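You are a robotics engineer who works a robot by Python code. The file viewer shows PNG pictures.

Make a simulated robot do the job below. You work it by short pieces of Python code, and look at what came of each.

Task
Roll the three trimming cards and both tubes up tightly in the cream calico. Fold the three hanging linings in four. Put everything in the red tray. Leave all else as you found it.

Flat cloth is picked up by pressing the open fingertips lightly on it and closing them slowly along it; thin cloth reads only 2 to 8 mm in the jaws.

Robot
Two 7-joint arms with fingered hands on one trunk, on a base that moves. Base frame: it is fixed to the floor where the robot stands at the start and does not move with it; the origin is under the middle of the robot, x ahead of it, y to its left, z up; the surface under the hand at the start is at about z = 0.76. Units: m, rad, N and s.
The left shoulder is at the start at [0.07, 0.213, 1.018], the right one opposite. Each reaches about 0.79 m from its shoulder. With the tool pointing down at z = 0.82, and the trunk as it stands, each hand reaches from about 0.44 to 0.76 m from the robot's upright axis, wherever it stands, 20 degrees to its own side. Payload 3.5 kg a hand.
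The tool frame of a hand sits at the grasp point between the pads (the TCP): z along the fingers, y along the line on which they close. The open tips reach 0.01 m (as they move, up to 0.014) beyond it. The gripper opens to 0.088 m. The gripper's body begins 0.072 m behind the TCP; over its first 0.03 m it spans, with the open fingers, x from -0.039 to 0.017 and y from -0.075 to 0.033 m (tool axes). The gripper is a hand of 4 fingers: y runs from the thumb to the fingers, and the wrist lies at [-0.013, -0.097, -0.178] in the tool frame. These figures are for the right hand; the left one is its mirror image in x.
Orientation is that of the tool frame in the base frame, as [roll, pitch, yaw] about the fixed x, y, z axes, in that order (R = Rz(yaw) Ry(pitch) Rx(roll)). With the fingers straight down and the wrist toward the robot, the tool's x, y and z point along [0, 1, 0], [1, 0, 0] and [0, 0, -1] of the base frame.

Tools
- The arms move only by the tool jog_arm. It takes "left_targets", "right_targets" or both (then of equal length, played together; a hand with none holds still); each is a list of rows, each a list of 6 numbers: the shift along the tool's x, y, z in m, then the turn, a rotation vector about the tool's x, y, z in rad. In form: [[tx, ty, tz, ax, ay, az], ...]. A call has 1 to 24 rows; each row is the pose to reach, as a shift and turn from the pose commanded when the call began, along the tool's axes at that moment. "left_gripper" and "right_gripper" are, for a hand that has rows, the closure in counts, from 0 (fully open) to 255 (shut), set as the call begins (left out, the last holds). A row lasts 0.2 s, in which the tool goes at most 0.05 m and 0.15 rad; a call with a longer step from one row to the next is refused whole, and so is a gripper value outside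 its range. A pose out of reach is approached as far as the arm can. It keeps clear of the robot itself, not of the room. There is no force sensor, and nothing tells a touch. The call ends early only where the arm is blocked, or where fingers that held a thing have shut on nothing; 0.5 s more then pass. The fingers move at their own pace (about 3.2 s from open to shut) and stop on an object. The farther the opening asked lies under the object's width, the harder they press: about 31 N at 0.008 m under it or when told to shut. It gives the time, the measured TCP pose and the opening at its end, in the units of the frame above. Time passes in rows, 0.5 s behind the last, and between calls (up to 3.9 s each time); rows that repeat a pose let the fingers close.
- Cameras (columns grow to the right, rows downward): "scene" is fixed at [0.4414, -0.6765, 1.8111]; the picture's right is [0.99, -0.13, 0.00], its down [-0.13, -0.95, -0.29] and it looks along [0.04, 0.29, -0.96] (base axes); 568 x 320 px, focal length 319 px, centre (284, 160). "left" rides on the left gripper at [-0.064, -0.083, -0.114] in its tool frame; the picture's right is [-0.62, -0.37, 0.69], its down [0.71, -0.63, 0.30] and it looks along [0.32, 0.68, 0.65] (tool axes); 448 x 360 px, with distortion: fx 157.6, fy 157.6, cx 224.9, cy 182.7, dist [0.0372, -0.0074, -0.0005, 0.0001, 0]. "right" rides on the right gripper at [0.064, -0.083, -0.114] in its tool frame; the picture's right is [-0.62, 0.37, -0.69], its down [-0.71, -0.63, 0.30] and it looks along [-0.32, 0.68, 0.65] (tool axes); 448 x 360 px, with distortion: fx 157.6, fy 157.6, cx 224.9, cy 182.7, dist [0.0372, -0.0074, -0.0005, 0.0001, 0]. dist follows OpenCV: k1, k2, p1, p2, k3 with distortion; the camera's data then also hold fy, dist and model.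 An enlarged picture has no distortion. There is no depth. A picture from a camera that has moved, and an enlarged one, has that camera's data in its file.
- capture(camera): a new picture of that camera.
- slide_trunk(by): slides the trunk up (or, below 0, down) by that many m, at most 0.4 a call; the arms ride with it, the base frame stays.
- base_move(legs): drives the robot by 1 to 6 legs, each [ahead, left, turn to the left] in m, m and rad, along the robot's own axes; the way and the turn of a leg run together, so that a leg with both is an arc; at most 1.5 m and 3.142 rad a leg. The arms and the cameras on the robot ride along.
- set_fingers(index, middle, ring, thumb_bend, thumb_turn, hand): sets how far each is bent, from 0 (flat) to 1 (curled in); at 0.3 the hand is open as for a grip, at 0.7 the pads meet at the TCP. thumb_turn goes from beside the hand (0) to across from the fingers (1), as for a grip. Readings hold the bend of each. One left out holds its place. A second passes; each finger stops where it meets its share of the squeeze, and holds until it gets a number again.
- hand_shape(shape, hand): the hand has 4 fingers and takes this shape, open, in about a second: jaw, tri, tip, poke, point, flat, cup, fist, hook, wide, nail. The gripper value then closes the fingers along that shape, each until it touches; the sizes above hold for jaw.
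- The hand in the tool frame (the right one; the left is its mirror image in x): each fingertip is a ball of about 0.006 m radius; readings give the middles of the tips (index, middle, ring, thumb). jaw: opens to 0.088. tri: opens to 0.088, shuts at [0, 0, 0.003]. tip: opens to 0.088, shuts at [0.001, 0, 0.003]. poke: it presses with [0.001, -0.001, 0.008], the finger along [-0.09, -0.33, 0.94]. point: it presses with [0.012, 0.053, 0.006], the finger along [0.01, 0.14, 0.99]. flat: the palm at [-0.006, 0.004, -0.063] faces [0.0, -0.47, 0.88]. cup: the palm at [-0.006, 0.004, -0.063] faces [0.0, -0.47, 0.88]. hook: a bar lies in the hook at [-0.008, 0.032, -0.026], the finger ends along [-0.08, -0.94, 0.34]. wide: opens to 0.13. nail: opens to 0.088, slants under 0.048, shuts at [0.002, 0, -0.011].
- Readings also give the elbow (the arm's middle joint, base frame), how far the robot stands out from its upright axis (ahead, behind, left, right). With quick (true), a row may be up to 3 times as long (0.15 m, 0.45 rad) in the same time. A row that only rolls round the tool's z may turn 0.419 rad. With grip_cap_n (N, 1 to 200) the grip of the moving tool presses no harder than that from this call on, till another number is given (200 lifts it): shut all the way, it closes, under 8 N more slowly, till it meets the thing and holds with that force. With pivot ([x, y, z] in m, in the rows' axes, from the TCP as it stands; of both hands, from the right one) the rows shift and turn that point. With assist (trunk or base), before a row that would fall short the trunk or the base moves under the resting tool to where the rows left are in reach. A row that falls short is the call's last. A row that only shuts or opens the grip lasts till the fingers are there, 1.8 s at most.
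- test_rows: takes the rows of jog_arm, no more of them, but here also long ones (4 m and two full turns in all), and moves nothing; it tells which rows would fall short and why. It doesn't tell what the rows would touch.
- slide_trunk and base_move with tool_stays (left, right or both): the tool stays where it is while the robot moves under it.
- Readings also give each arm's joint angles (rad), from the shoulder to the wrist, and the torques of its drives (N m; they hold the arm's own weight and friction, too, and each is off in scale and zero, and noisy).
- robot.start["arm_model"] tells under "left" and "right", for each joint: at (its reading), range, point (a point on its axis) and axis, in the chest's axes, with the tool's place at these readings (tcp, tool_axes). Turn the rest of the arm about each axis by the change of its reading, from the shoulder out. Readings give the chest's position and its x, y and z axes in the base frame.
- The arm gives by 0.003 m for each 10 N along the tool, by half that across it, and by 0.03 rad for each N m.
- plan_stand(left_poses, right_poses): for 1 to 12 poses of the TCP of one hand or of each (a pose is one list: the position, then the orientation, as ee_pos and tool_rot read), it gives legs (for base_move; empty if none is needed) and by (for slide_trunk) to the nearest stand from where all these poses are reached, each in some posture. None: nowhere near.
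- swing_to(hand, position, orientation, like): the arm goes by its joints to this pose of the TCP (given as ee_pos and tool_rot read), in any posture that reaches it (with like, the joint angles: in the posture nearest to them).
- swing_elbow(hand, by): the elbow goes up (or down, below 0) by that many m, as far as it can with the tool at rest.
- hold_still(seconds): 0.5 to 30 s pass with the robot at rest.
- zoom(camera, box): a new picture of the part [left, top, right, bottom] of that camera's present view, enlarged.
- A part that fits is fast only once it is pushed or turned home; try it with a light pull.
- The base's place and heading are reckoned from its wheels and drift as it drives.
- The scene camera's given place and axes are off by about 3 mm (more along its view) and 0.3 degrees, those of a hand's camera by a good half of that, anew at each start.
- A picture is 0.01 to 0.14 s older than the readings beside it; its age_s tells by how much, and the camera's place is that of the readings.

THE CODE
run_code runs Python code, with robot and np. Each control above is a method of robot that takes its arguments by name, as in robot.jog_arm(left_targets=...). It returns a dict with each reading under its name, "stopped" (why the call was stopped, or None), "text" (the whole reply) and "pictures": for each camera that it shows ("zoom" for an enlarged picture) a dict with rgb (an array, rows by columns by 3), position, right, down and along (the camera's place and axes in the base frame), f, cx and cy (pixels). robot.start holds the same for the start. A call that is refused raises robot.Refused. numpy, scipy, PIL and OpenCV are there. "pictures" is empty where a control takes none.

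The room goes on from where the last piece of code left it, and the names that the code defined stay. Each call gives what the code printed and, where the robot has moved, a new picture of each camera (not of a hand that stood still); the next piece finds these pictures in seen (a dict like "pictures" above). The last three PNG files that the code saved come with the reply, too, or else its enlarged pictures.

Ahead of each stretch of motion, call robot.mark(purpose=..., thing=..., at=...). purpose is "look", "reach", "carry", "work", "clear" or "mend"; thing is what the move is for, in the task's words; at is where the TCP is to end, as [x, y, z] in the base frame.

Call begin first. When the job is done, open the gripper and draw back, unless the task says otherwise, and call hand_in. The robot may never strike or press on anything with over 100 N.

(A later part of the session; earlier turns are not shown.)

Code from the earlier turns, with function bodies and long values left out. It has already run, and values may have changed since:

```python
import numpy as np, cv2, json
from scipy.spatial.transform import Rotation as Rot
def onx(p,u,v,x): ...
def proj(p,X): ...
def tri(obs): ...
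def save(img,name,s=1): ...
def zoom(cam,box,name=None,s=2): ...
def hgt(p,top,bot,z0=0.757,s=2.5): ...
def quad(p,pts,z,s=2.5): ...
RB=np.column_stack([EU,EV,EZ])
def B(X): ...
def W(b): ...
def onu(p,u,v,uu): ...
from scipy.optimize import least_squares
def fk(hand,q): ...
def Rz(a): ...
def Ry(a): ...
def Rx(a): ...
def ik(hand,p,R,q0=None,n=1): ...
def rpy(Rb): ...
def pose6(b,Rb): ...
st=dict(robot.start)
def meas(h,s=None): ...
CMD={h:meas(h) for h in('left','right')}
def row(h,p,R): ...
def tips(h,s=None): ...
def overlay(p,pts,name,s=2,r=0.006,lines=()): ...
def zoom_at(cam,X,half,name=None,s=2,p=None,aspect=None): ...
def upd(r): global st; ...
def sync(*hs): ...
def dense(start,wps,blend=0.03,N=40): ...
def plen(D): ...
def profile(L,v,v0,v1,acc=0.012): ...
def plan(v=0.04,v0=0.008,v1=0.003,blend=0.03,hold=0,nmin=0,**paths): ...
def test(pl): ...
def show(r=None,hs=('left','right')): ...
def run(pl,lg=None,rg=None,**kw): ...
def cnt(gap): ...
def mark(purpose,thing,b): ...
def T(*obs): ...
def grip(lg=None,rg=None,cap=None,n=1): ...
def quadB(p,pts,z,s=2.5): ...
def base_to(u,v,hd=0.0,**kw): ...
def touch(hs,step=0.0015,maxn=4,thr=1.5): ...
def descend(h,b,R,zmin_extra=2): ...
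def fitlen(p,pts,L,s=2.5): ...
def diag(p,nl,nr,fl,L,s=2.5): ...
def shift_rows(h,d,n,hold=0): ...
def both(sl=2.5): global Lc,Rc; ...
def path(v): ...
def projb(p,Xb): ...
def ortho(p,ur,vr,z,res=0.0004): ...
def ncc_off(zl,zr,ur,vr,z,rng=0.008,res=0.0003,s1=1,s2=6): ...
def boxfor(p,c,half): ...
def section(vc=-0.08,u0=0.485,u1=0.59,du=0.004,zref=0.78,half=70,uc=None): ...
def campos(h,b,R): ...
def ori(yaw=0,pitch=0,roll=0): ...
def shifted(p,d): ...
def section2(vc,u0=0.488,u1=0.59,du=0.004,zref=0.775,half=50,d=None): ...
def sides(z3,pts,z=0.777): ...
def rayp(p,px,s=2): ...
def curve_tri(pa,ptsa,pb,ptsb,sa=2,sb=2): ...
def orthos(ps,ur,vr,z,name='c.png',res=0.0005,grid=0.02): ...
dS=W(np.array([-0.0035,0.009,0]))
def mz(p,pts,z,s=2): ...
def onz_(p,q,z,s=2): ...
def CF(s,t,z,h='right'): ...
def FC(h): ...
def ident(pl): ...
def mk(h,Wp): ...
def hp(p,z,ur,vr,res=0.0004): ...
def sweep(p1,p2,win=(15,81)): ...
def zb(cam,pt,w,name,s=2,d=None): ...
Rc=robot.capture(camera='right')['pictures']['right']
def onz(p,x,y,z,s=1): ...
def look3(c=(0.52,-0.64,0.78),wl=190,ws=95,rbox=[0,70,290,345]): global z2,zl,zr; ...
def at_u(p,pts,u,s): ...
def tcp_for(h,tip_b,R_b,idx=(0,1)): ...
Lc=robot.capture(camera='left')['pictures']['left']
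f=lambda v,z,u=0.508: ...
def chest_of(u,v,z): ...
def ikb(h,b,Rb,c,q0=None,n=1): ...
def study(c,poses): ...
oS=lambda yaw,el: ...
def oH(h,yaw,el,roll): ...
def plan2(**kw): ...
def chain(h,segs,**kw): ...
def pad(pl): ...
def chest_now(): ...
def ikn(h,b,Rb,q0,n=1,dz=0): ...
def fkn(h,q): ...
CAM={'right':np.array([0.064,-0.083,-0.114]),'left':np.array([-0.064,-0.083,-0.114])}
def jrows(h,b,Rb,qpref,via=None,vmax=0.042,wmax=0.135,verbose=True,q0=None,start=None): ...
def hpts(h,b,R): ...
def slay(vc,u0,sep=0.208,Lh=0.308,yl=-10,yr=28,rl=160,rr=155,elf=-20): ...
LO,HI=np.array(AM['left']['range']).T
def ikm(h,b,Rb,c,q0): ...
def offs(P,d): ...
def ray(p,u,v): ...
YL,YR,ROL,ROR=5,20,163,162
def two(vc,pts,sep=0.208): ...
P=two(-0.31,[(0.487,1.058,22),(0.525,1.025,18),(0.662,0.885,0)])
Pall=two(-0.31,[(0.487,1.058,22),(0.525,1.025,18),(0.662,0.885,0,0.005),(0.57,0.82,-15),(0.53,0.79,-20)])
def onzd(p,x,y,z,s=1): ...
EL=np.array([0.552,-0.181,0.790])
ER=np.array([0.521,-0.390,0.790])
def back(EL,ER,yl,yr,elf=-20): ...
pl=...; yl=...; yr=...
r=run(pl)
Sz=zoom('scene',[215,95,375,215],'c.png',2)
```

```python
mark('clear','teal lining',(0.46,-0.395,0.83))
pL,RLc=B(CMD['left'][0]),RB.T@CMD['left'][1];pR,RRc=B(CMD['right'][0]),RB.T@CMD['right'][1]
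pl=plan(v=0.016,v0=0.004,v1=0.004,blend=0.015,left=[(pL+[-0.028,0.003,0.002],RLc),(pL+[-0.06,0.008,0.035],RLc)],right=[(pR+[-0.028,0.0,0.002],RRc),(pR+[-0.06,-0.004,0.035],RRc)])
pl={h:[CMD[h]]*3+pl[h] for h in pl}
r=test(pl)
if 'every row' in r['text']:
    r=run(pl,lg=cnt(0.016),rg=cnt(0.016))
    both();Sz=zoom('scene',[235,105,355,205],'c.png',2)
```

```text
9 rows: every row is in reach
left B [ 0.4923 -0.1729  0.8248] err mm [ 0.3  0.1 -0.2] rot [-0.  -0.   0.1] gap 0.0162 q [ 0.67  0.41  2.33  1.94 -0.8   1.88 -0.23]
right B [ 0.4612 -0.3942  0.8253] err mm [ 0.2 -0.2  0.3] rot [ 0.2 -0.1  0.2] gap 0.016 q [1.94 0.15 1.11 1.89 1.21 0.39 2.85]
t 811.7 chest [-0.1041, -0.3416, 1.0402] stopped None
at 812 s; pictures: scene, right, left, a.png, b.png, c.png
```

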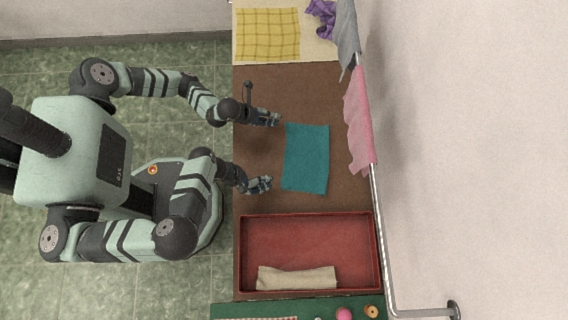

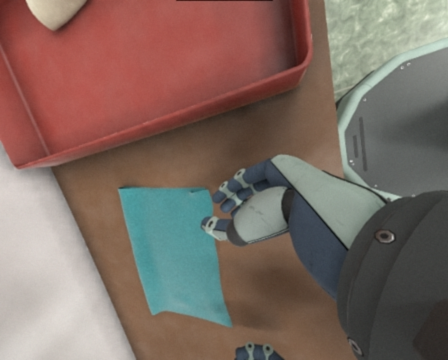

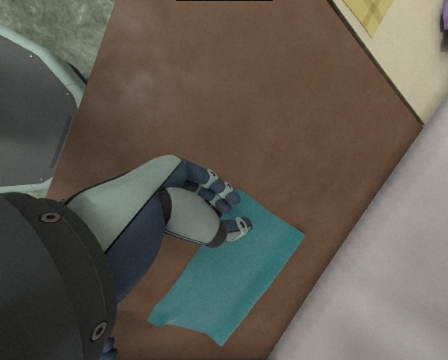

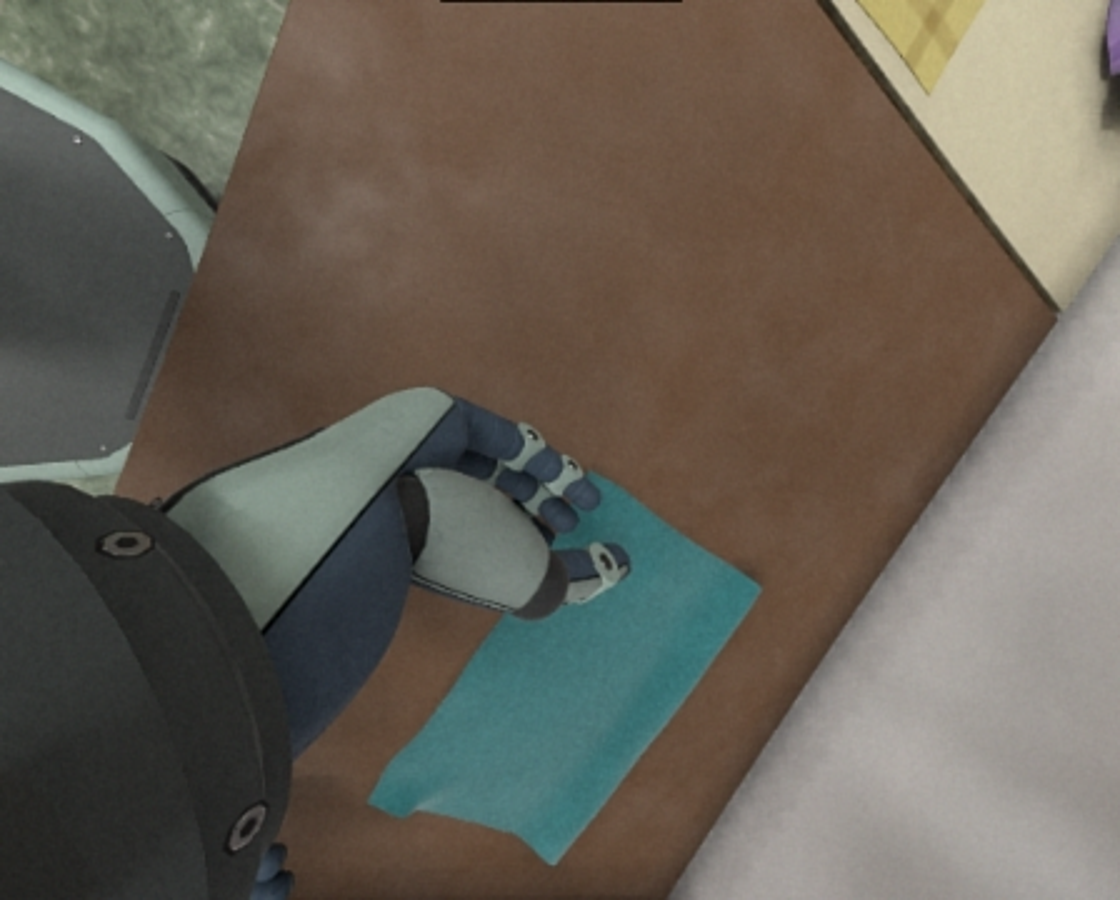

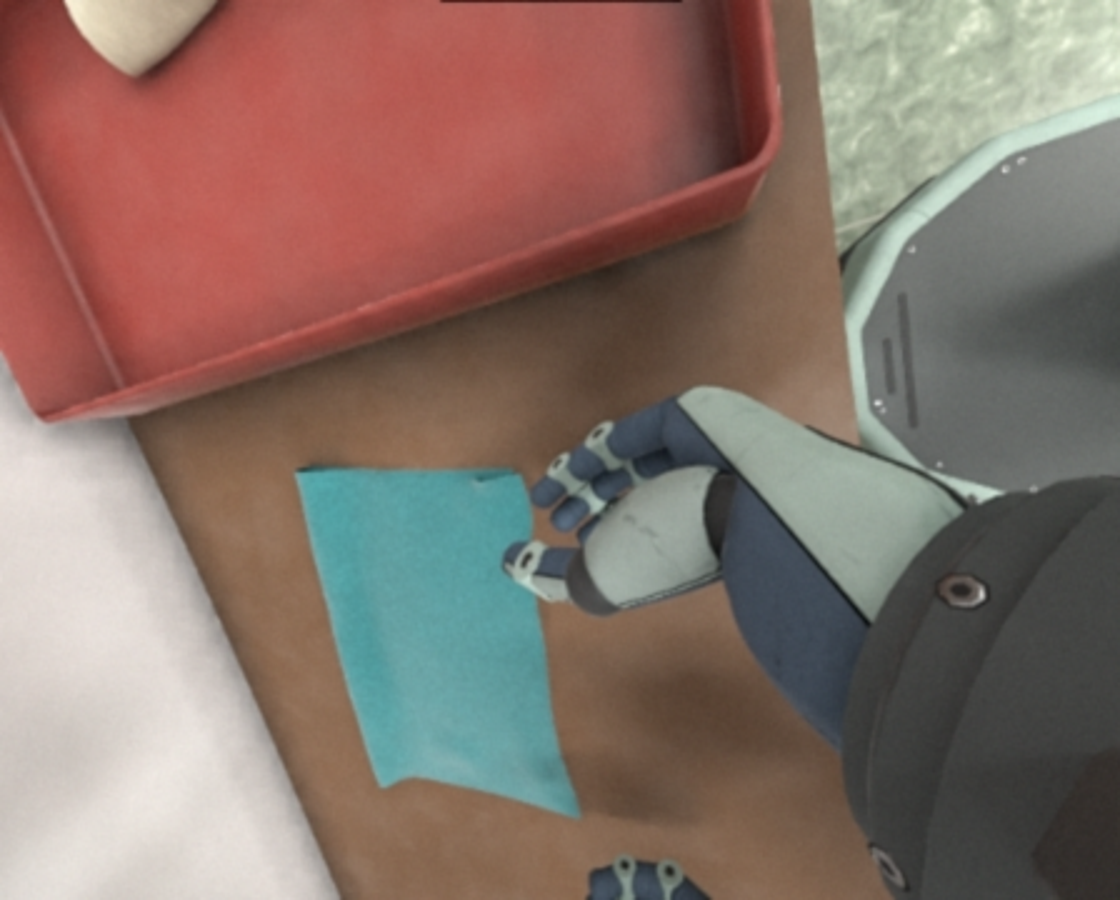

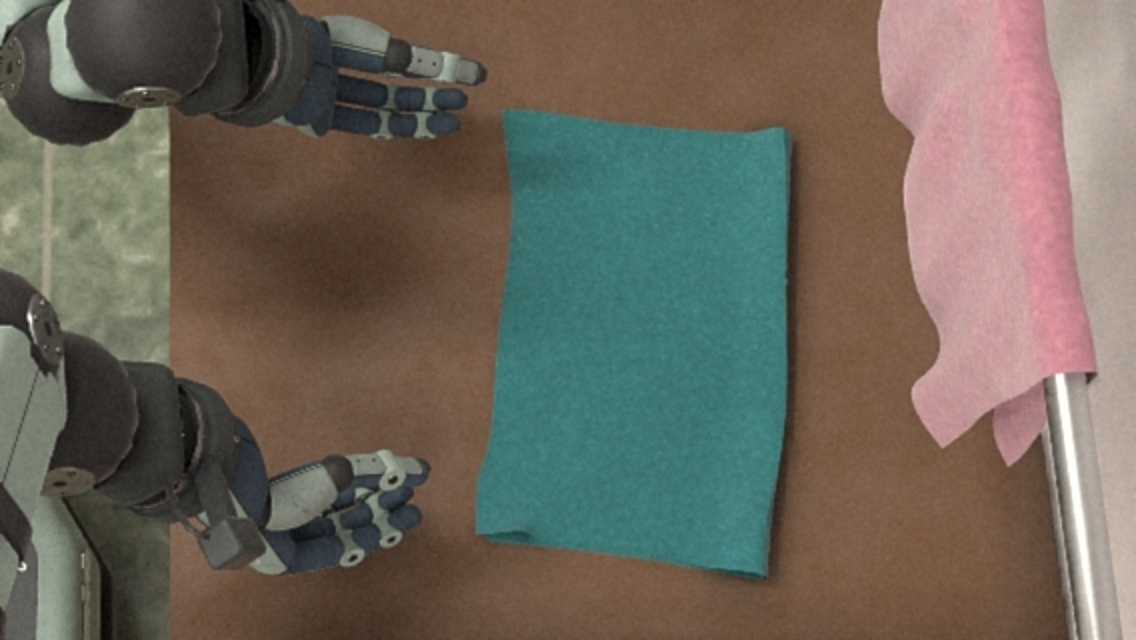

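```python
Ss=shifted(Sz,dS)
C={'NL':(503,111),'FL':(789,128),'FR':(768,577),'NR':(477,534)}
Cs={k:np.array(onz(Ss,*xy,0.764,2)) for k,xy in C.items()};print(Cs)
print('Rcam',[onzd(Rc,*xy,0.764,2.5) for xy in ((580,817),(383,788),(297,471),(518,473))])
print('Lcam',[onzd(Lc,*xy,0.764,2.5) for xy in ((762,588),(554,865),(369,803))])
mN=(Cs['NL']+Cs['NR'])/2;mF=(Cs['FL']+Cs['FR'])/2;print(mN,mF,np.degrees(np.arctan2(*(mF-mN)[[1,0]])))
qD={'left':np.array([1.2,0.8,1.0,1.3,0,0,0]),'right':np.array([1.2,0.8,1.0,1.3,0,0,0])}
def best(h,b,Rb,c,n=4):
    rng=np.random.default_rng(1);o=[]
    for k in range(n):
        e,q,m,j=ikm(h,b,Rb,c,qD[h] if k==0 else rng.uniform(LO+0.3,HI-0.3));o.append((m-50*e,e,q,m,j))
    return max(o,key=lambda x:x[0])[1:]
for bv in (-0.38,-0.44):
 for cz in (1.04,1.14):
  c=chest_of(0.065,bv,cz)
  for h,yaw in (('right',90),('right',-90),('left',-90),('left',90)):
    s=''
    for b,dy in (((0.54,-0.29,0.768),-9),((0.64,-0.305,0.768),-9),((0.42,-0.60,0.79),0),((0.52,-0.60,0.79),0),((0.60,-0.60,0.79),0),((0.70,-0.60,0.79),0)):
        e,q,m,j=best(h,b,ori(yaw+dy),c,3);s+=' %.2f(j%d)%s'%(m,j,'!%.3f'%e if e>0.002 else '')
    print(bv,cz,h,yaw,s)
```

```text
{'NL': array([ 0.519, -0.165,  0.764]), 'FL': array([ 0.677, -0.183,  0.764]), 'FR': array([ 0.644, -0.434,  0.764]), 'NR': array([ 0.494, -0.404,  0.764])}
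Rcam [array([ 0.5209, -0.1627,  0.764 ]), array([ 0.6863, -0.1715,  0.764 ]), array([ 0.6464, -0.4336,  0.764 ]), array([ 0.4933, -0.4036,  0.764 ])]
Lcam [array([ 0.6676, -0.1823,  0.764 ]), array([ 0.6323, -0.4287,  0.764 ]), array([ 0.4859, -0.3886,  0.764 ])]
[ 0.5065 -0.2845  0.764 ] [ 0.6605 -0.3085  0.764 ] -8.85795876362833
-0.38 1.04 right 90  0.59(j2) 0.43(j2) 0.35(j4) 0.67(j1) 0.89(j1) 0.37(j4)
-0.38 1.04 right -90  0.02(j2)!0.078 0.02(j4)!0.092 0.24(j4) 0.31(j2) 0.22(j2) 0.06(j2)
-0.38 1.04 left -90  0.76(j2) 0.59(j2) 0.26(j2) 0.16(j2) 0.02(j2)!0.012 0.02(j2)!0.062
-0.38 1.04 left 90  0.02(j2) 0.02(j2)!0.017 0.02(j2)!0.130 0.02(j2)!0.139 0.02(j2)!0.153 0.02(j2)!0.158
-0.38 1.14 right 90  0.58(j2) 0.32(j2) 0.51(j4) 0.88(j4) 0.81(j2) 0.17(j4)!0.012
-0.38 1.14 right -90  0.02(j2)!0.082 0.02(j2)!0.099 0.33(j2) 0.31(j2) 0.23(j2) 0.12(j2)
-0.38 1.14 left -90  0.65(j2) 0.56(j2) 0.25(j2) 0.10(j2) 0.02(j2)!0.024 0.02(j2)!0.077
-0.38 1.14 left 90  0.02(j2) 0.02(j4) 0.02(j2)!0.134 0.02(j2)!0.141 0.02(j2)!0.128 0.02(j2)!0.159
-0.44 1.04 right 90  0.43(j2) 0.20(j2) 0.28(j4) 0.68(j4) 0.81(j2) 0.54(j4)
-0.44 1.04 right -90  0.02(j2)!0.107 0.02(j2)!0.126 0.25(j2) 0.18(j2) 0.07(j2) 0.02(j2)
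-0.44 1.04 left -90  0.82(j2) 0.68(j2) 0.46(j2) 0.39(j2) 0.19(j2) 0.02(j2)!0.037
-0.44 1.04 left 90  0.16(j2) 0.02(j2) 0.02(j2)!0.097 0.02(j2)!0.107 0.02(j2)!0.122 0.02(j2)!0.121
-0.44 1.14 right 90  0.39(j2) 0.05(j2) 0.44(j4) 0.82(j4) 0.73(j2) 0.18(j4)!0.007
-0.44 1.14 right -90  0.02(j2)!0.111 0.02(j2)!0.096 0.20(j2) 0.17(j2) 0.07(j2) 0.08(j2)!0.002
-0.44 1.14 left -90  0.74(j2) 0.62(j2) 0.46(j2) 0.35(j2) 0.09(j2) 0.02(j2)!0.052
-0.44 1.14 left 90  0.15(j2) 0.02(j2)!0.003 0.02(j2)!0.102 0.02(j2)!0.109 0.02(j2)!0.124 0.02(j2)!0.124
at 812 s; pictures: none, as the robot has not moved
```

```python
BU,BV=0.055,-0.42
c=chest_of(BU,BV,1.04)
PN=np.array([0.532,-0.283,0.768]);PF=np.array([0.631,-0.304,0.768])
RN=ori(-99,0,0);RF=ori(81,0,0)
def lean(R,deg,yaw=-9):
    a=Rz(yaw)@np.array([0,1.,0]);return Rot.from_rotvec(-a*np.radians(deg)).as_matrix()@R
RN=lean(RN,3);RF=lean(RF,6);print(RF[:,2].round(2))
qT={}
for h,b,Rb in (('left',PN,RN),('right',PF,RF)):
    rng=np.random.default_rng(2)
    for k in range(6):
        e,q,m,j=ikm(h,b+[0,0,0.07],Rb,c,np.array(st[h+'_joint angles']) if k==0 else rng.uniform(LO+0.3,HI-0.3))
        if e<0.002: print(h,k,q.round(2),round(m,2),j,'elbow',(fk(h,q)[2][3]+c).round(2))
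```

```text
[ 0.1  -0.02 -0.99]
left 1 [ 1.88  0.77  1.22  1.68  0.87 -0.62 -2.2 ] 0.6 5 elbow [ 0.35 -0.02  1.1 ]
left 3 [ 1.91  0.77  1.18  1.68  0.84 -0.63 -2.19] 0.63 5 elbow [ 0.35 -0.02  1.11]
right 1 [ 1.75 -0.04  1.3   0.94  0.75 -0.43 -1.78] 0.36 2 elbow [ 0.42 -0.59  1.09]
right 3 [ 1.76 -0.04  1.27  0.95  0.73 -0.44 -1.75] 0.36 2 elbow [ 0.42 -0.59  1.09]
at 812 s; pictures: none, as the robot has not moved
```

```python
b0=B([*st['robot x, y, heading'][:2],0]);dB=np.array([BU,BV,0])-b0;print(b0,dB)
qL1=np.array([1.9,0.77,1.2,1.68,0.85,-0.62,-2.2]);qR1=np.array([1.75,-0.04,1.3,0.94,0.75,-0.43,-1.78])
rowsL,qa=jrows('left',PN+[0,0.0,0.085]-dB,RN,qL1)
rowsR,qb=jrows('right',PF+[0,0,0.085]-dB,RF,qR1)
```

```text
[-0.0768 -0.3476  0.    ] [ 0.1318 -0.0724  0.    ]
left e 0.0000 q1 [ 1.93  0.76  1.21  1.66  0.87 -0.65 -2.19] n 35
  tcp [ 0.5   -0.176  0.835] cam [ 0.425 -0.14   0.965] wrist [ 0.35 -0.21  0.97] elbow [ 0.18 -0.03  0.84]
  tcp [ 0.531 -0.197  0.877] cam [ 0.442 -0.174  1.002] wrist [ 0.36 -0.23  0.98] elbow [ 0.2  -0.03  0.85]
  tcp [ 0.555 -0.231  0.922] cam [ 0.449 -0.219  1.035] wrist [ 0.36 -0.24  0.99] elbow [ 0.21 -0.02  0.87]
  tcp [ 0.565 -0.269  0.955] cam [ 0.445 -0.263  1.053] wrist [ 0.36 -0.25  0.99] elbow [ 0.22 -0.02  0.89]
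  tcp [ 0.565 -0.311  0.975] cam [ 0.434 -0.305  1.057] wrist [ 0.37 -0.26  0.99] elbow [ 0.23 -0.01  0.92]
  tcp [ 0.557 -0.351  0.981] cam [ 0.416 -0.338  1.044] wrist [ 0.37 -0.26  0.99] elbow [ 0.24 -0.    0.94]
  tcp [ 0.543 -0.38   0.969] cam [ 0.399 -0.354  1.02 ] wrist [ 0.38 -0.26  0.99] elbow [0.24 0.   0.96]
  tcp [ 0.525 -0.393  0.945] cam [ 0.382 -0.35   0.989] wrist [ 0.39 -0.25  0.99] elbow [0.25 0.01 0.99]
  tcp [ 0.504 -0.385  0.912] cam [ 0.37  -0.324  0.959] wrist [ 0.4  -0.23  0.99] elbow [0.25 0.02 1.02]
  tcp [ 0.479 -0.351  0.876] cam [ 0.361 -0.272  0.938] wrist [ 0.41 -0.21  1.  ] elbow [0.24 0.03 1.05]
  tcp [ 0.446 -0.289  0.851] cam [ 0.354 -0.199  0.938] wrist [ 0.42 -0.17  1.01] elbow [0.23 0.04 1.08]
  tcp [ 0.408 -0.222  0.851] cam [ 0.346 -0.129  0.958] wrist [ 0.42 -0.12  1.03] elbow [0.22 0.05 1.11]
  tcp [ 0.4   -0.211  0.853] cam [ 0.344 -0.118  0.964] wrist [ 0.42 -0.12  1.03] elbow [0.21 0.05 1.11]
right e 0.0000 q1 [ 1.78 -0.06  1.3   0.91  0.77 -0.46 -1.78] n 33
  tcp [ 0.463 -0.388  0.824] cam [ 0.405 -0.439  0.959] wrist [ 0.32 -0.38  0.97] elbow [ 0.27 -0.58  1.13]
  tcp [ 0.467 -0.36   0.818] cam [ 0.434 -0.4    0.964] wrist [ 0.34 -0.37  0.97] elbow [ 0.28 -0.57  1.13]
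  tcp [ 0.468 -0.33   0.813] cam [ 0.455 -0.355  0.965] wrist [ 0.35 -0.36  0.98] elbow [ 0.28 -0.57  1.13]
  tcp [ 0.465 -0.304  0.811] cam [ 0.463 -0.312  0.965] wrist [ 0.37 -0.35  0.99] elbow [ 0.28 -0.56  1.12]
  tcp [ 0.46  -0.282  0.811] cam [ 0.458 -0.274  0.966] wrist [ 0.39 -0.34  0.99] elbow [ 0.28 -0.55  1.12]
  tcp [ 0.456 -0.266  0.815] cam [ 0.444 -0.248  0.968] wrist [ 0.4  -0.34  1.  ] elbow [ 0.28 -0.55  1.11]
  tcp [ 0.455 -0.255  0.82 ] cam [ 0.426 -0.236  0.971] wrist [ 0.42 -0.33  1.01] elbow [ 0.28 -0.54  1.11]
  tcp [ 0.458 -0.247  0.826] cam [ 0.409 -0.239  0.973] wrist [ 0.44 -0.33  1.01] elbow [ 0.28 -0.53  1.11]
  tcp [ 0.466 -0.242  0.834] cam [ 0.398 -0.253  0.972] wrist [ 0.45 -0.33  1.02] elbow [ 0.28 -0.53  1.1 ]
  tcp [ 0.479 -0.238  0.842] cam [ 0.397 -0.274  0.968] wrist [ 0.46 -0.33  1.02] elbow [ 0.28 -0.52  1.1 ]
  tcp [ 0.494 -0.233  0.85 ] cam [ 0.407 -0.295  0.962] wrist [ 0.47 -0.33  1.03] elbow [ 0.28 -0.52  1.1 ]
  tcp [ 0.499 -0.232  0.853] cam [ 0.412 -0.302  0.96 ] wrist [ 0.48 -0.33  1.03] elbow [ 0.28 -0.52  1.09]
at 812 s; pictures: none, as the robot has not moved
```

```python
tgtL=PN+[0,0.0,0.085]-dB
def slerpR(Ra,Rb,t): return Ra@Rot.from_rotvec(t*Rot.from_matrix(Ra.T@Rb).as_rotvec()).as_matrix()
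RL0=RB.T@CMD['left'][1]
for mid in ((0.47,-0.15,0.87),(0.50,-0.17,0.90),(0.44,-0.12,0.88)):
    rl=plan(v=0.036,v0=0.01,v1=0.006,blend=0.1,nmin=len(rowsR),left=[(mid,slerpR(RL0,RN,0.6)),(tgtL,RN)])['left']
    pl=pad({'left':rl,'right':rowsR});r=test(pl)
    if 'every row' in r['text']: break
d=[np.linalg.norm(B(a[0])-B(b[0]+b[1]@CAM['right'])) for a,b in zip(pl['left'],pl['right'])]
d2=[np.linalg.norm(B(a[0]+a[1]@np.array([0,-0.03,-0.1]))-B(b[0]+b[1]@CAM['right'])) for a,b in zip(pl['left'],pl['right'])]
d3=[np.linalg.norm(a[0]-b[0]) for a,b in zip(pl['left'],pl['right'])]
print(np.round(d2,2),np.round(d3,2))
```

```text
33 rows: left hand would fall short: row 5, 6, 7, 8, 9, 10, 11, 12, 13, 14, 15, 16, 17, 18, 19, 20, 21, 22, 23, 24 (row 5: joint 3, 6 at its end (1 is at the shoulder); short by 0.006 m and 0.14 rad; another posture of the arm reaches the last pose; with assist the robot looks for a place from which the rows are in reach) | right hand would fall short: row 14, 19, 20, 21, 22, 23, 24 (row 14: the arm would meet the other arm; short by 0.003 m and 0.122 rad; another posture of the arm reaches the last pose; with assist the robot looks for a place from which the rows are in reach)
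33 rows: left hand would fall short: row 5, 6, 7, 8, 9, 10, 11, 12, 13, 14, 15, 16, 17, 18, 19, 20, 21, 22, 23, 24 (row 5: joint 3, 6 at its end (1 is at the shoulder); short by 0.007 m and 0.14 rad; another posture of the arm reaches the last pose; with assist the robot looks for a place from which the rows are in reach) | right hand would fall short: row 13, 19, 20, 21, 22, 23, 24 (row 13: the arm would meet the other arm; short by 0.008 m and 0.244 rad; another posture of the arm reaches the last pose; with assist the robot looks for a place from which the rows are in reach)
33 rows: left hand would fall short: row 5, 6, 7, 8, 9, 10, 11, 12, 13, 14, 15, 16, 17, 18, 19, 20, 21, 22, 23, 24 (row 5: joint 3, 6 at its end (1 is at the shoulder); short by 0.01 m and 0.175 rad; another posture of the arm reaches the last pose; with assist the robot looks for a place from which the rows are in reach) | right hand would fall short: row 19, 20, 21, 22, 23, 24 (row 19: the arm would meet the other arm; short by 0.003 m and 3.595 rad; another posture of the arm reaches the last pose; with assist the robot looks for a place from which the rows are in reach)
[0.27 0.26 0.25 0.23 0.22 0.21 0.2  0.19 0.17 0.16 0.15 0.14 0.13 0.13
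 0.12 0.11 0.11 0.1  0.1  0.1  0.1  0.09 0.09 0.09 0.1  0.1  0.1  0.1
 0.11 0.11 0.12 0.12 0.12] [0.22 0.21 0.2  0.2  0.19 0.18 0.18 0.17 0.17 0.16 0.16 0.16 0.15 0.15
 0.15 0.15 0.14 0.14 0.13 0.13 0.12 0.11 0.11 0.1  0.09 0.09 0.09 0.09
 0.09 0.09 0.1  0.1  0.1 ]
at 812 s; pictures: scene
```

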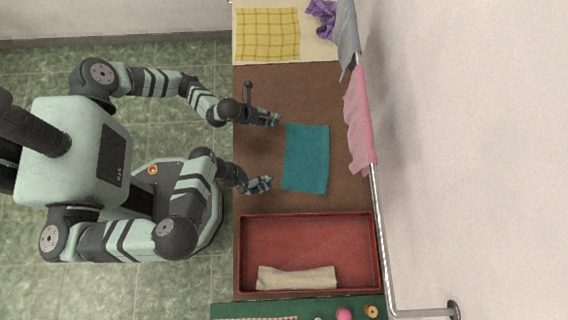

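```python
def jrows2(h,b,Rb,qpref,mid=None,q0=None,start=None,vmax=0.042,wmax=0.135,verbose=False,wq=(1,1,1,1,2,2,2),warp=None):
    """joint-space turn, bent so that the TCP follows a curve start-mid-end"""
    q0=np.array(st[h+'_joint angles']) if q0 is None else q0
    e,q1=ikn(h,b,Rb,qpref,1)
    p0,R0=(CMD[h] if start is None else start);p0=B(p0);R0=RB.T@R0;b=np.array(b)
    mid=(p0+b)/2 if mid is None else np.array(mid);c=2*mid-(p0+b)/2
    s=np.linspace(0,1,41);Q=[];wq=np.array(wq)
    for t in s:
        tt=np.full(7,t) if warp is None else t**np.array(warp)
        qi=q0+(q1-q0)*tt;p=(1-t)**2*p0+2*t*(1-t)*c+t*t*b
        r=least_squares(lambda q:np.r_[(fkn(h,q)[0]-p)*60,wq*(q-qi)],np.clip(qi,LO+0.04,HI-0.04),bounds=(LO+0.03,HI-0.03),max_nfev=30);Q.append(r.x)
    Q=np.array(Q);s2=np.linspace(0,1,200);Q=np.array([np.interp(s2,s,Q[:,k]) for k in range(7)]).T
    F=[fkn(h,q) for q in Q]
    r0=Rot.from_matrix(R0@F[0][1].T).as_rotvec();r1=Rot.from_matrix(Rb@F[-1][1].T).as_rotvec()
    P_=np.array([(1-t)**2*p0+2*t*(1-t)*c+t*t*b for t in s2]);R_=[Rot.from_rotvec(r0*(1-t)+r1*t).as_matrix()@f[1] for f,t in zip(F,s2)]
    st_=np.maximum(np.linalg.norm(np.diff(P_,axis=0),axis=1)/vmax,np.array([Rot.from_matrix(a.T@c_).magnitude() for a,c_ in zip(R_[:-1],R_[1:])])/wmax)
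    S=np.r_[0,np.cumsum(st_)];fr=profile(S[-1]*0.04,0.04,0.015,0.01)
    idx=np.interp(fr*S[-1],S,np.arange(200)).round().astype(int)
    if verbose:
        print(h,'e %.4f'%e,'q1',q1.round(2),'n',len(idx))
        for i in idx[::3].tolist()+[idx[-1]]: print('  tcp',P_[i].round(3),'cam',(P_[i]+R_[i]@CAM[h]).round(3),'wrist',F[i][2][5].round(2),'elbow',F[i][2][3].round(2),Q[i].round(2))
    return [(W(P_[i]),RB@R_[i]) for i in idx],q1
def resamp(rows,n,start):
    """stretch rows to n rows"""
    R_=[start]+rows;out=[]
    for t in np.linspace(0,len(rows),n+1)[1:]:
        i=min(int(t),len(rows)-1);f=t-i
        out.append((R_[i][0]*(1-f)+R_[i+1][0]*f,slerpR(R_[i][1],R_[i+1][1],f)))
    return out
rl,_=jrows2('left',tgtL,RN,qL1,mid=(0.50,-0.19,0.90),verbose=True)
r=test({'left':rl})
n=max(len(rl),len(rowsR))
pl={'left':resamp(rl,n,CMD['left']),'right':resamp(rowsR,n,CMD['right'])};r=test(pl)
```

```text
left e 0.0000 q1 [ 1.93  0.76  1.21  1.66  0.87 -0.65 -2.19] n 36
  tcp [ 0.493 -0.173  0.828] cam [ 0.42  -0.136  0.959] wrist [ 0.35 -0.21  0.97] elbow [ 0.18 -0.03  0.83] [ 0.67  0.42  2.31  1.94 -0.78  1.86 -0.25]
  tcp [ 0.501 -0.175  0.845] cam [ 0.419 -0.156  0.975] wrist [ 0.34 -0.21  0.96] elbow [ 0.17 -0.01  0.84] [ 0.68  0.53  2.23  2.01 -0.67  1.7  -0.38]
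  tcp [ 0.506 -0.178  0.86 ] cam [ 0.414 -0.176  0.985] wrist [ 0.32 -0.2   0.95] elbow [0.17 0.03 0.86] [ 0.71  0.65  2.14  2.06 -0.55  1.54 -0.52]
  tcp [ 0.509 -0.18   0.873] cam [ 0.405 -0.193  0.987] wrist [ 0.32 -0.18  0.94] elbow [0.16 0.05 0.89] [ 0.77  0.78  2.05  2.09 -0.44  1.36 -0.66]
  tcp [ 0.51  -0.182  0.884] cam [ 0.393 -0.206  0.983] wrist [ 0.32 -0.16  0.94] elbow [0.15 0.08 0.92] [ 0.86  0.9   1.96  2.11 -0.32  1.18 -0.8 ]
  tcp [ 0.508 -0.185  0.892] cam [ 0.379 -0.21   0.974] wrist [ 0.32 -0.14  0.94] elbow [0.15 0.1  0.95] [ 1.    1.02  1.86  2.11 -0.18  0.97 -0.96]
  tcp [ 0.504 -0.188  0.898] cam [ 0.365 -0.205  0.965] wrist [ 0.32 -0.11  0.95] elbow [0.14 0.11 0.98] [ 1.14  1.1   1.77  2.1  -0.03  0.75 -1.12]
  tcp [ 0.495 -0.192  0.901] cam [ 0.351 -0.19   0.956] wrist [ 0.33 -0.09  0.97] elbow [0.14 0.12 1.01] [ 1.32  1.15  1.67  2.07  0.14  0.49 -1.3 ]
  tcp [ 0.482 -0.196  0.899] cam [ 0.339 -0.168  0.953] wrist [ 0.35 -0.08  1.  ] elbow [0.14 0.12 1.03] [ 1.51  1.15  1.58  2.01  0.32  0.21 -1.5 ]
  tcp [ 0.463 -0.2    0.891] cam [ 0.333 -0.144  0.955] wrist [ 0.37 -0.07  1.02] elbow [0.15 0.11 1.06] [ 1.69  1.09  1.47  1.93  0.51 -0.07 -1.7 ]
  tcp [ 0.438 -0.205  0.878] cam [ 0.335 -0.126  0.962] wrist [ 0.39 -0.09  1.03] elbow [0.18 0.09 1.09] [ 1.85  0.97  1.34  1.81  0.69 -0.34 -1.92]
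  tcp [ 0.411 -0.209  0.86 ] cam [ 0.341 -0.118  0.965] wrist [ 0.41 -0.11  1.04] elbow [0.2  0.06 1.11] [ 1.92  0.82  1.24  1.7   0.83 -0.58 -2.12]
  tcp [ 0.4   -0.211  0.853] cam [ 0.344 -0.118  0.964] wrist [ 0.42 -0.12  1.03] elbow [0.21 0.05 1.11] [ 1.93  0.76  1.21  1.66  0.87 -0.65 -2.19]
36 rows: left hand would fall short: row 17, 18, 19, 20, 21, 22, 23, 24 (row 17: joint 3, 6 at its end (1 is at the shoulder); short by 0.003 m and 3.299 rad; another posture of the arm reaches the last pose; with assist the robot looks for a place from which the rows are in reach)
36 rows: left hand would fall short: row 17, 18, 19, 20, 21, 22, 23, 24 (row 17: the arm would meet the other arm; short by 0.003 m and 3.473 rad; another posture of the arm reaches the last pose; with assist the robot looks for a place from which the rows are in reach) | right hand would fall short: row 19, 20, 21, 22, 23, 24 (row 19: the arm would meet the other arm; short by 0.003 m and 3.892 rad; another posture of the arm reaches the last pose; with assist the robot looks for a place from which the rows are in reach)
at 812 s; pictures: scene
```

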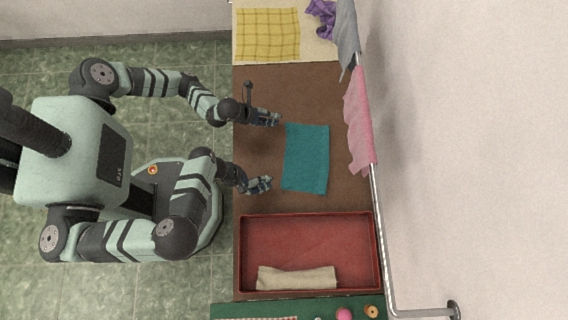

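```python
def unwrap(rows):
    out=[];prev=np.zeros(3)
    for r_ in rows:
        v=np.array(r_[3:]);a=np.linalg.norm(v)
        if a>1e-6:
            c=[v,v-2*np.pi*v/a];v=min(c,key=lambda x:np.linalg.norm(x-prev))
        prev=v;out.append([*map(float,r_[:3]),*map(float,v)])
    return out
def test(pl):
    n=len(next(iter(pl.values())));idx=np.unique(np.linspace(0,n-1,min(n,24)).round().astype(int))
    R_={h:unwrap([row(h,*x) for x in pl[h]]) for h in pl}
    r=robot.test_rows(**{h+'_targets':[R_[h][i] for i in idx] for h in pl})
    print(n,'rows:',' | '.join(l for l in r['text'].split('\n') if 'fingertips' not in l).replace('; with assist the robot looks for a place from which the rows are in reach','').replace(' (1 is at the shoulder)','')); return r
r=test({'left':rl});r=test({'right':rowsR});r=test(pl)
```

```text
36 rows: every row is in reach
33 rows: every row is in reach
36 rows: every row is in reach
at 812 s; pictures: scene
```

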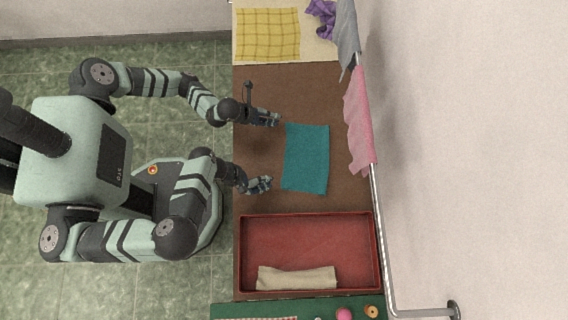

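```python
rl,_=jrows2('left',tgtL,RN,qL1,mid=(0.49,-0.15,0.90))
n=max(len(rl),len(rowsR))
pl={'left':resamp(rl,n,CMD['left']),'right':resamp(rowsR,n,CMD['right'])};r=test(pl)
def mind(pl):
    K={h:np.array([CAM[h],[0,0,0],[0,0,-0.05],[0,-0.02,-0.09],[0,-0.06,-0.14],np.array(CAM[h])*[0.5,0.9,1.1]]) for h in pl}
    return [np.linalg.norm((a[0]+K['left']@a[1].T)[:,None]-(b[0]+K['right']@b[1].T)[None],axis=2).min().round(3) for a,b in zip(pl['left'],pl['right'])]
print(min(mind(pl)))
assert 'every row' in r['text'] and min(mind(pl))>0.07
mark('reach','teal lining',PF+[0,0,0.085])
r=run(pl,lg=cnt(0.038),rg=cnt(0.038))
if not r['stopped']:
    r=base_to(BU,BV)
    both();Sz=zoom('scene',[235,105,355,205],'c.png',2)
    print(st['left_fingertips'],st['right_fingertips'])
```

```text
36 rows: every row is in reach
0.073
left B [ 0.3997 -0.2108  0.8521] err mm [-0.5 -0.2 -0.9] rot [0.1 0.1 0.1] gap 0.0376 q [ 1.67  0.78  1.65  1.61  1.22 -0.52 -2.33]
right B [ 0.4993 -0.2312  0.8527] err mm [ 0.1  0.4 -0.3] rot [0.  0.1 0. ] gap 0.0371 q [ 2.06 -0.22  0.48  1.06 -0.22 -0.59 -0.94]
t 821.0 chest [-0.1038, -0.3407, 1.037] stopped None
base [ 0.0485 -0.4241  0.    ] 0.3163376389534146
left B [ 0.5307 -0.2816  0.8526] err mm [0. 0. 0.] rot [0. 0. 0.] gap 0.0376 q [ 1.67  0.78  1.65  1.61  1.22 -0.52 -2.33]
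right B [ 0.6302 -0.3022  0.8531] err mm [0. 0. 0.] rot [0. 0. 0.] gap 0.0371 q [ 2.06 -0.22  0.48  1.06 -0.22 -0.59 -0.94]
t 823.1 chest [0.0206, -0.4227, 1.0373] stopped None
[[-0.0046, 0.025, 0.0025], [0.0099, 0.0251, 0.0031], [0.024, 0.025, 0.0005], [-0.0004, -0.0255, 0.0023]] [[0.0052, 0.0246, 0.003], [-0.0089, 0.0248, 0.0035], [-0.0234, 0.0252, 0.0004], [0.0003, -0.0248, 0.0028]]
at 823 s; pictures: scene, right, left, a.png, b.png, c.png
```

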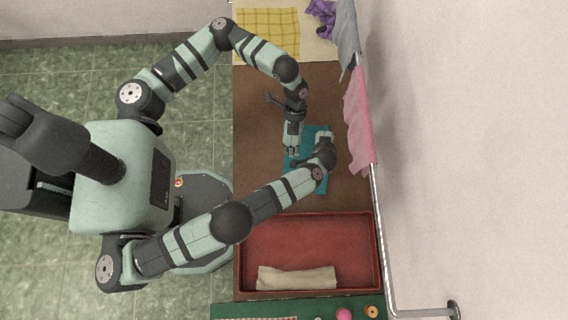

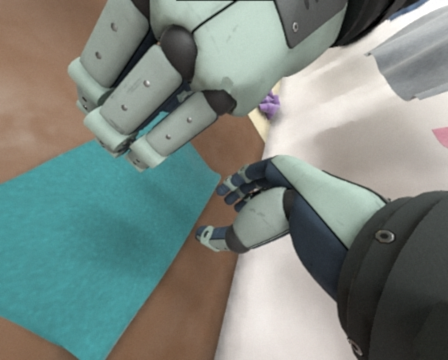

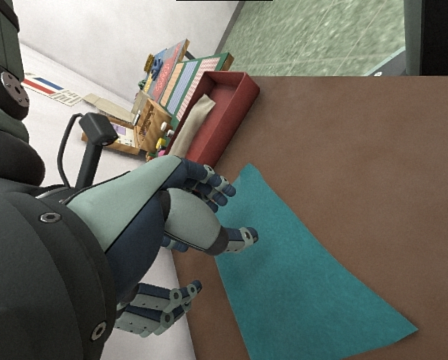

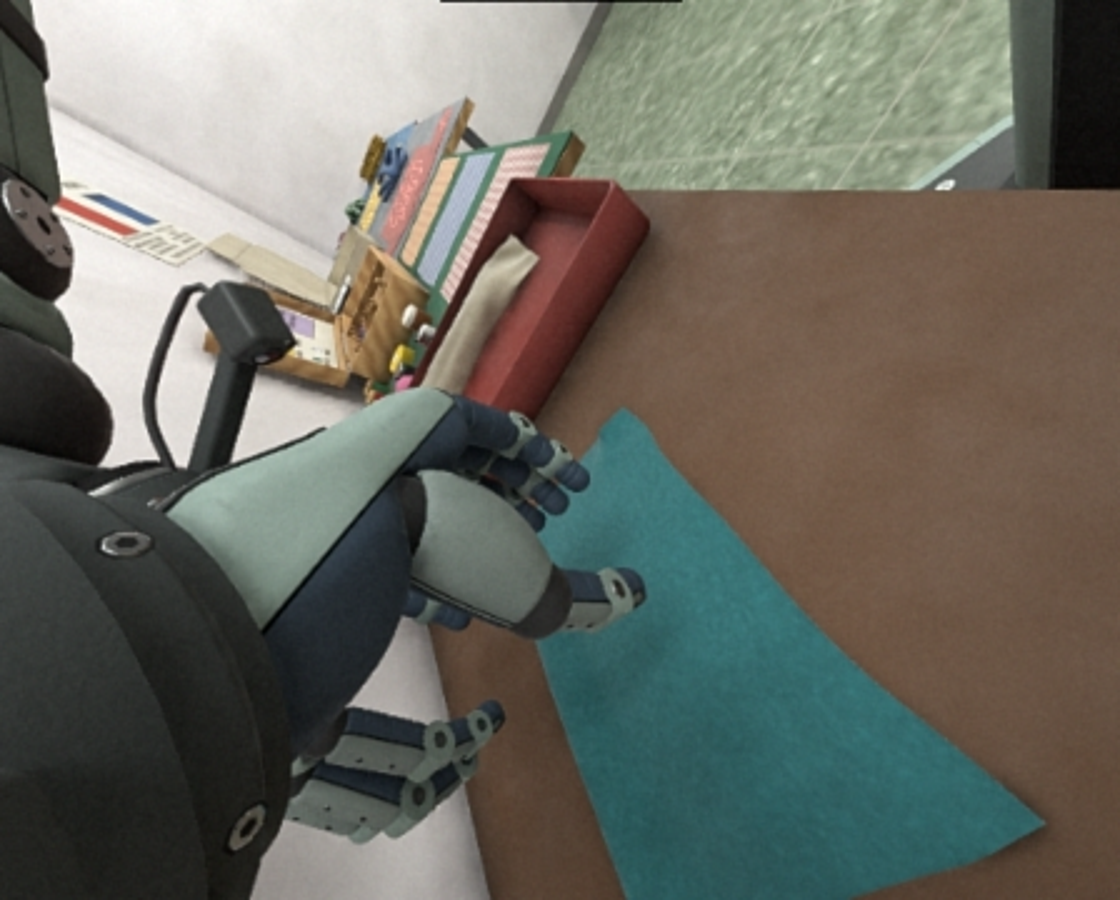

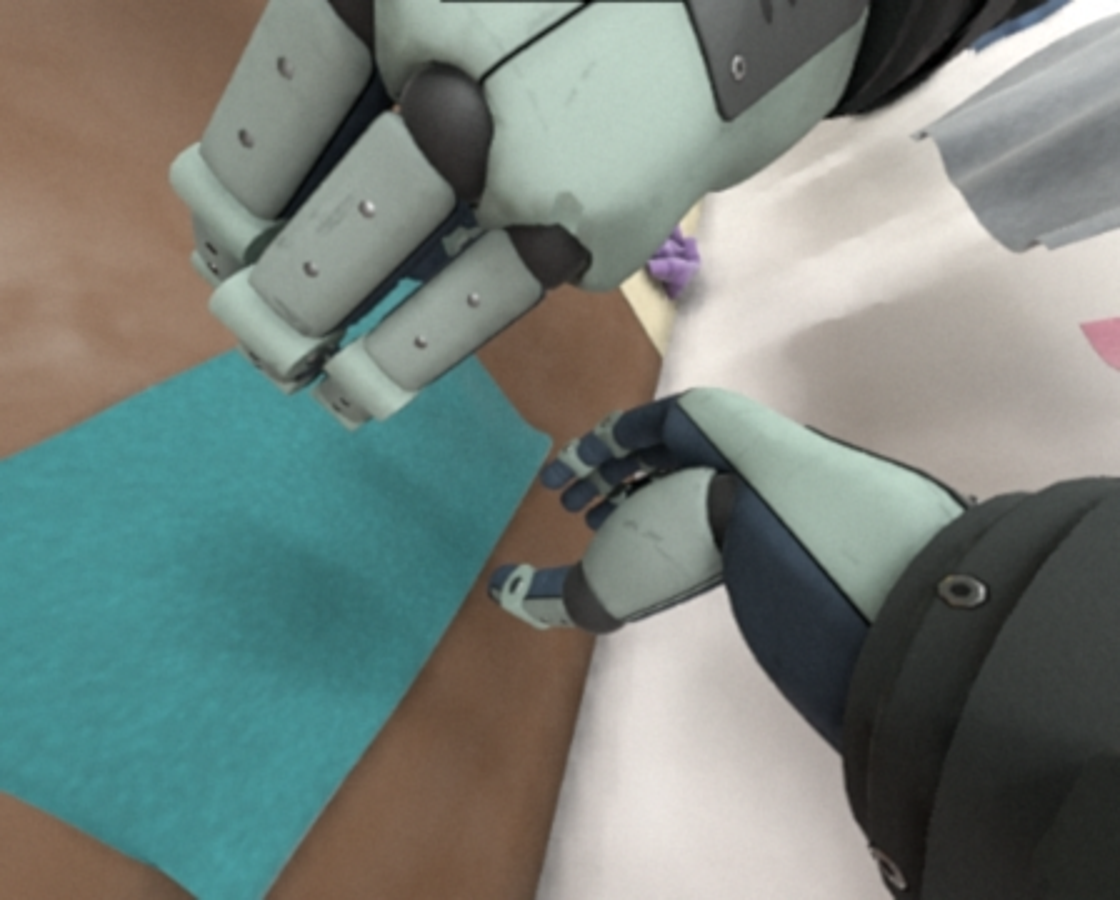

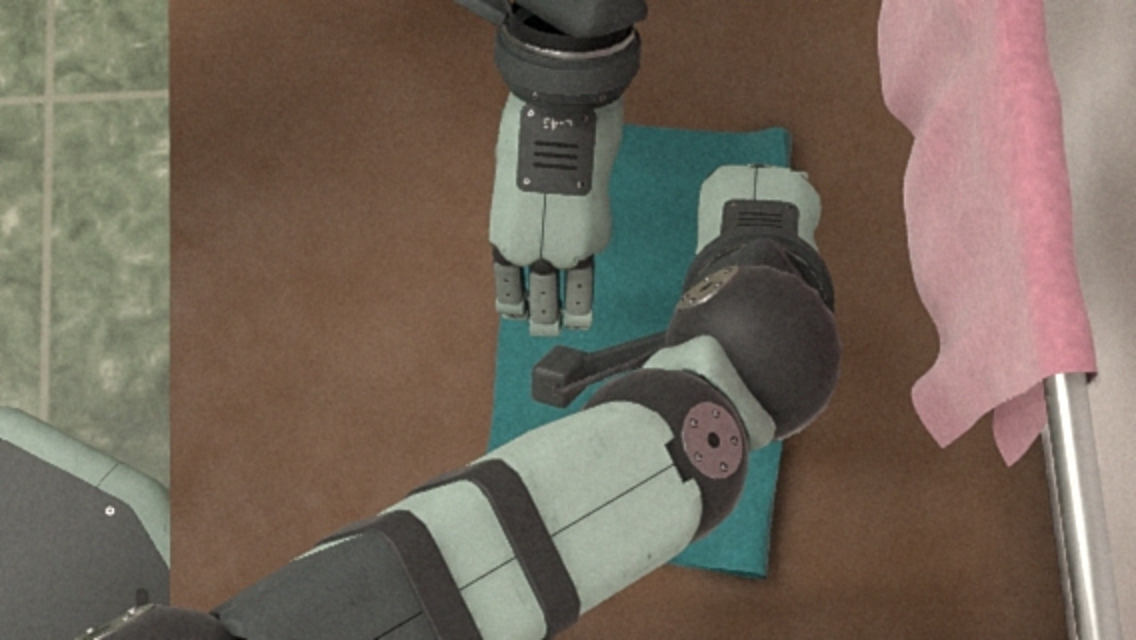

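```python
a=onzd(Lc,1046,823,0.764,2.5);b=onzd(Lc,623,408,0.764,2.5);print('L: NL',a,'NR',b,'mid',(a+b)/2,'hem',onzd(Lc,800,610,0.764,2.5),'left edge',onzd(Lc,880,890,0.764,2.5),'fold',onzd(Lc,540,655,0.766,2.5),onzd(Lc,622,890,0.766,2.5))
print('R: FL',onzd(Rc,551,440,0.768,2.5),'left edge',onzd(Rc,480,358,0.764,2.5),'right edge',onzd(Rc,2,791,0.764,2.5),onzd(Rc,150,865,0.764,2.5),'fold',onzd(Rc,440,640,0.768,2.5),onzd(Rc,270,895,0.768,2.5),'hem',onzd(Rc,2,460,0.764,2.5),onzd(Rc,230,352,0.764,2.5))
```

```text
L: NL [ 0.5164 -0.1576  0.764 ] NR [ 0.4929 -0.3903  0.764 ] mid [ 0.5047 -0.2739  0.764 ] hem [ 0.5172 -0.233   0.764 ] left edge [ 0.57   -0.1657  0.764 ] fold [ 0.6604 -0.3237  0.766 ] [ 0.6754 -0.2105  0.766 ]
R: FL [ 0.6789 -0.1764  0.768 ] left edge [ 0.5993 -0.1687  0.764 ] right edge [ 0.5631 -0.4108  0.764 ] [ 0.6064 -0.4205  0.764 ] fold [ 0.6631 -0.3335  0.768 ] [ 0.6445 -0.423   0.768 ] hem [ 0.5044 -0.3445  0.764 ] [ 0.5147 -0.2758  0.764 ]
at 823 s; pictures: none, as the robot has not moved
```

```python
PN=np.array([0.533,-0.2795,0.7715]);PF=np.array([0.633,-0.2985,0.7715])
pl=plan(v=0.025,v0=0.008,v1=0.002,left=[(PN,RN)],right=[(PF,RF)]);r=test(pl);assert 'every row' in r['text']
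mark('reach','teal lining',PF)
r=run(pl)
r=touch(['left','right'],0.002,4)
```

```text
6 rows: every row is in reach
left B [ 0.5339 -0.2799  0.771 ] err mm [ 0.9 -0.4 -0.5] rot [0.1 0.1 0.2] gap 0.0376 q [ 1.53  0.77  1.55  1.58  1.07 -0.44 -2.41]
right B [ 0.633  -0.2983  0.7711] err mm [-0.   0.2 -0.4] rot [-0.1 -0.  -0.1] gap 0.0371 q [ 1.87 -0.26  0.42  0.96 -0.22 -0.5  -0.99]
t 824.7 chest [0.0211, -0.423, 1.0369] stopped None
left z 0.7694 lag 0.4 dtau [-0.6 -0.2 -0.  -0.3 -0.1  0.  -0.1] [[-0.0046, 0.025, 0.0025], [0.0099, 0.0251, 0.0031], [0.024, 0.025, 0.0005], [-0.0004, -0.0255, 0.0023]]
right z 0.7694 lag 0.3 dtau [-0.1 -0.2 -0.2 -0.1 -0.  -0.1 -0. ] [[0.0052, 0.0246, 0.003], [-0.0089, 0.0248, 0.0035], [-0.0234, 0.0252, 0.0004], [0.0003, -0.0248, 0.0028]]
left z 0.7676 lag 0.6 dtau [-0.8 -0.8 -0.2 -0.3 -0.1  0.1 -0. ] [[-0.0046, 0.025, 0.0025], [0.0099, 0.0251, 0.0031], [0.024, 0.025, 0.0005], [-0.0004, -0.0255, 0.0023]]
right z 0.7691 lag 2.0 dtau [-1.4  0.6 -0.5  0.6  0.2 -0.2 -0. ] [[0.0052, 0.0246, 0.003], [-0.0089, 0.0248, 0.0035], [-0.0234, 0.0252, 0.0004], [0.0003, -0.0248, 0.0028]]
left z 0.7655 lag 0.5 dtau [-0.5 -0.4 -0.1 -0.4 -0.  -0.  -0.1] [[-0.0046, 0.025, 0.0025], [0.0099, 0.0251, 0.0031], [0.024, 0.025, 0.0005], [-0.0004, -0.0255, 0.0023]]
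left z 0.7648 lag 1.8 dtau [-0.9 -1.  -0.9 -0.5  0.2  0.1 -0. ] [[-0.0046, 0.025, 0.0025], [0.0099, 0.0251, 0.0031], [0.024, 0.025, 0.0005], [-0.0004, -0.0255, 0.0023]]
at 827 s; pictures: scene, right, left
```

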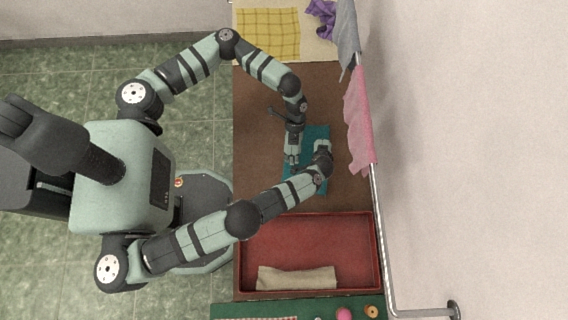

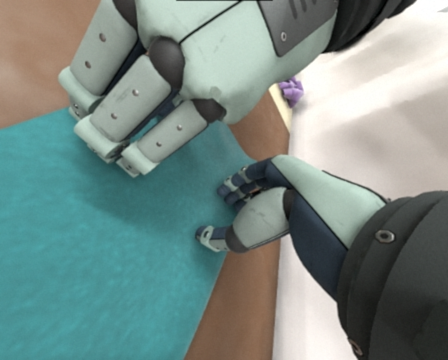

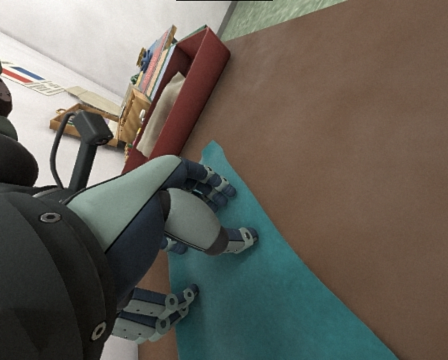

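```python
mark('work','teal lining',PF)
pl={h:shift_rows(h,np.array([0,0,-0.0015]),1,hold=0) for h in ('left','right')}
r=run(pl)
r=grip(255,255,cap=7,n=2)
both()
Zl=zb('left',B(CMD['left'][0]),150,'a.png');Zr=zb('right',B(CMD['right'][0]),150,'b.png')
Sz=zoom('scene',[235,105,355,205],'c.png',2)
```

```text
left B [ 0.5331 -0.28    0.7647] err mm [ 0.1 -0.5  2.7] rot [ 0.2 -0.1  0.1] gap 0.0381 q [ 1.5   0.77  1.58  1.57  1.08 -0.42 -2.43]
right B [ 0.6333 -0.2978  0.7688] err mm [0.3 0.7 2.8] rot [ 0.2 -0.1 -0.1] gap 0.0376 q [ 1.86 -0.26  0.42  0.95 -0.23 -0.5  -1.  ]
t 827.7 chest [0.0199, -0.4231, 1.0375] stopped None
left B [ 0.5338 -0.2802  0.7656] err mm [ 0.8 -0.7  3.6] rot [ 0.2 -0.2  0.1] gap 0.0 q [ 1.5   0.77  1.58  1.57  1.08 -0.42 -2.44]
right B [ 0.6328 -0.298   0.7683] err mm [-0.2  0.5  2.3] rot [-0.1 -0.1 -0.1] gap 0.0 q [ 1.85 -0.26  0.42  0.95 -0.22 -0.5  -1.  ]
t 830.4 chest [0.0195, -0.4232, 1.0374] stopped None
  tips [[-0.0054, 0.0005, 0.0034], [0.0097, 0.0027, 0.0024], [0.0242, 0.0005, 0.0008], [0.0011, -0.0114, 0.004]] [0.7, 0.71, 0.71, 0.7, 1.0]
  tips [[0.0059, -0.0002, 0.0035], [-0.0089, -0.0017, 0.004], [-0.0228, -0.0005, 0.0012], [-0.001, -0.0043, 0.0036]] [0.71, 0.72, 0.72, 0.7, 1.0]
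at 830 s; pictures: scene, right, left, a.png, b.png, c.png
```

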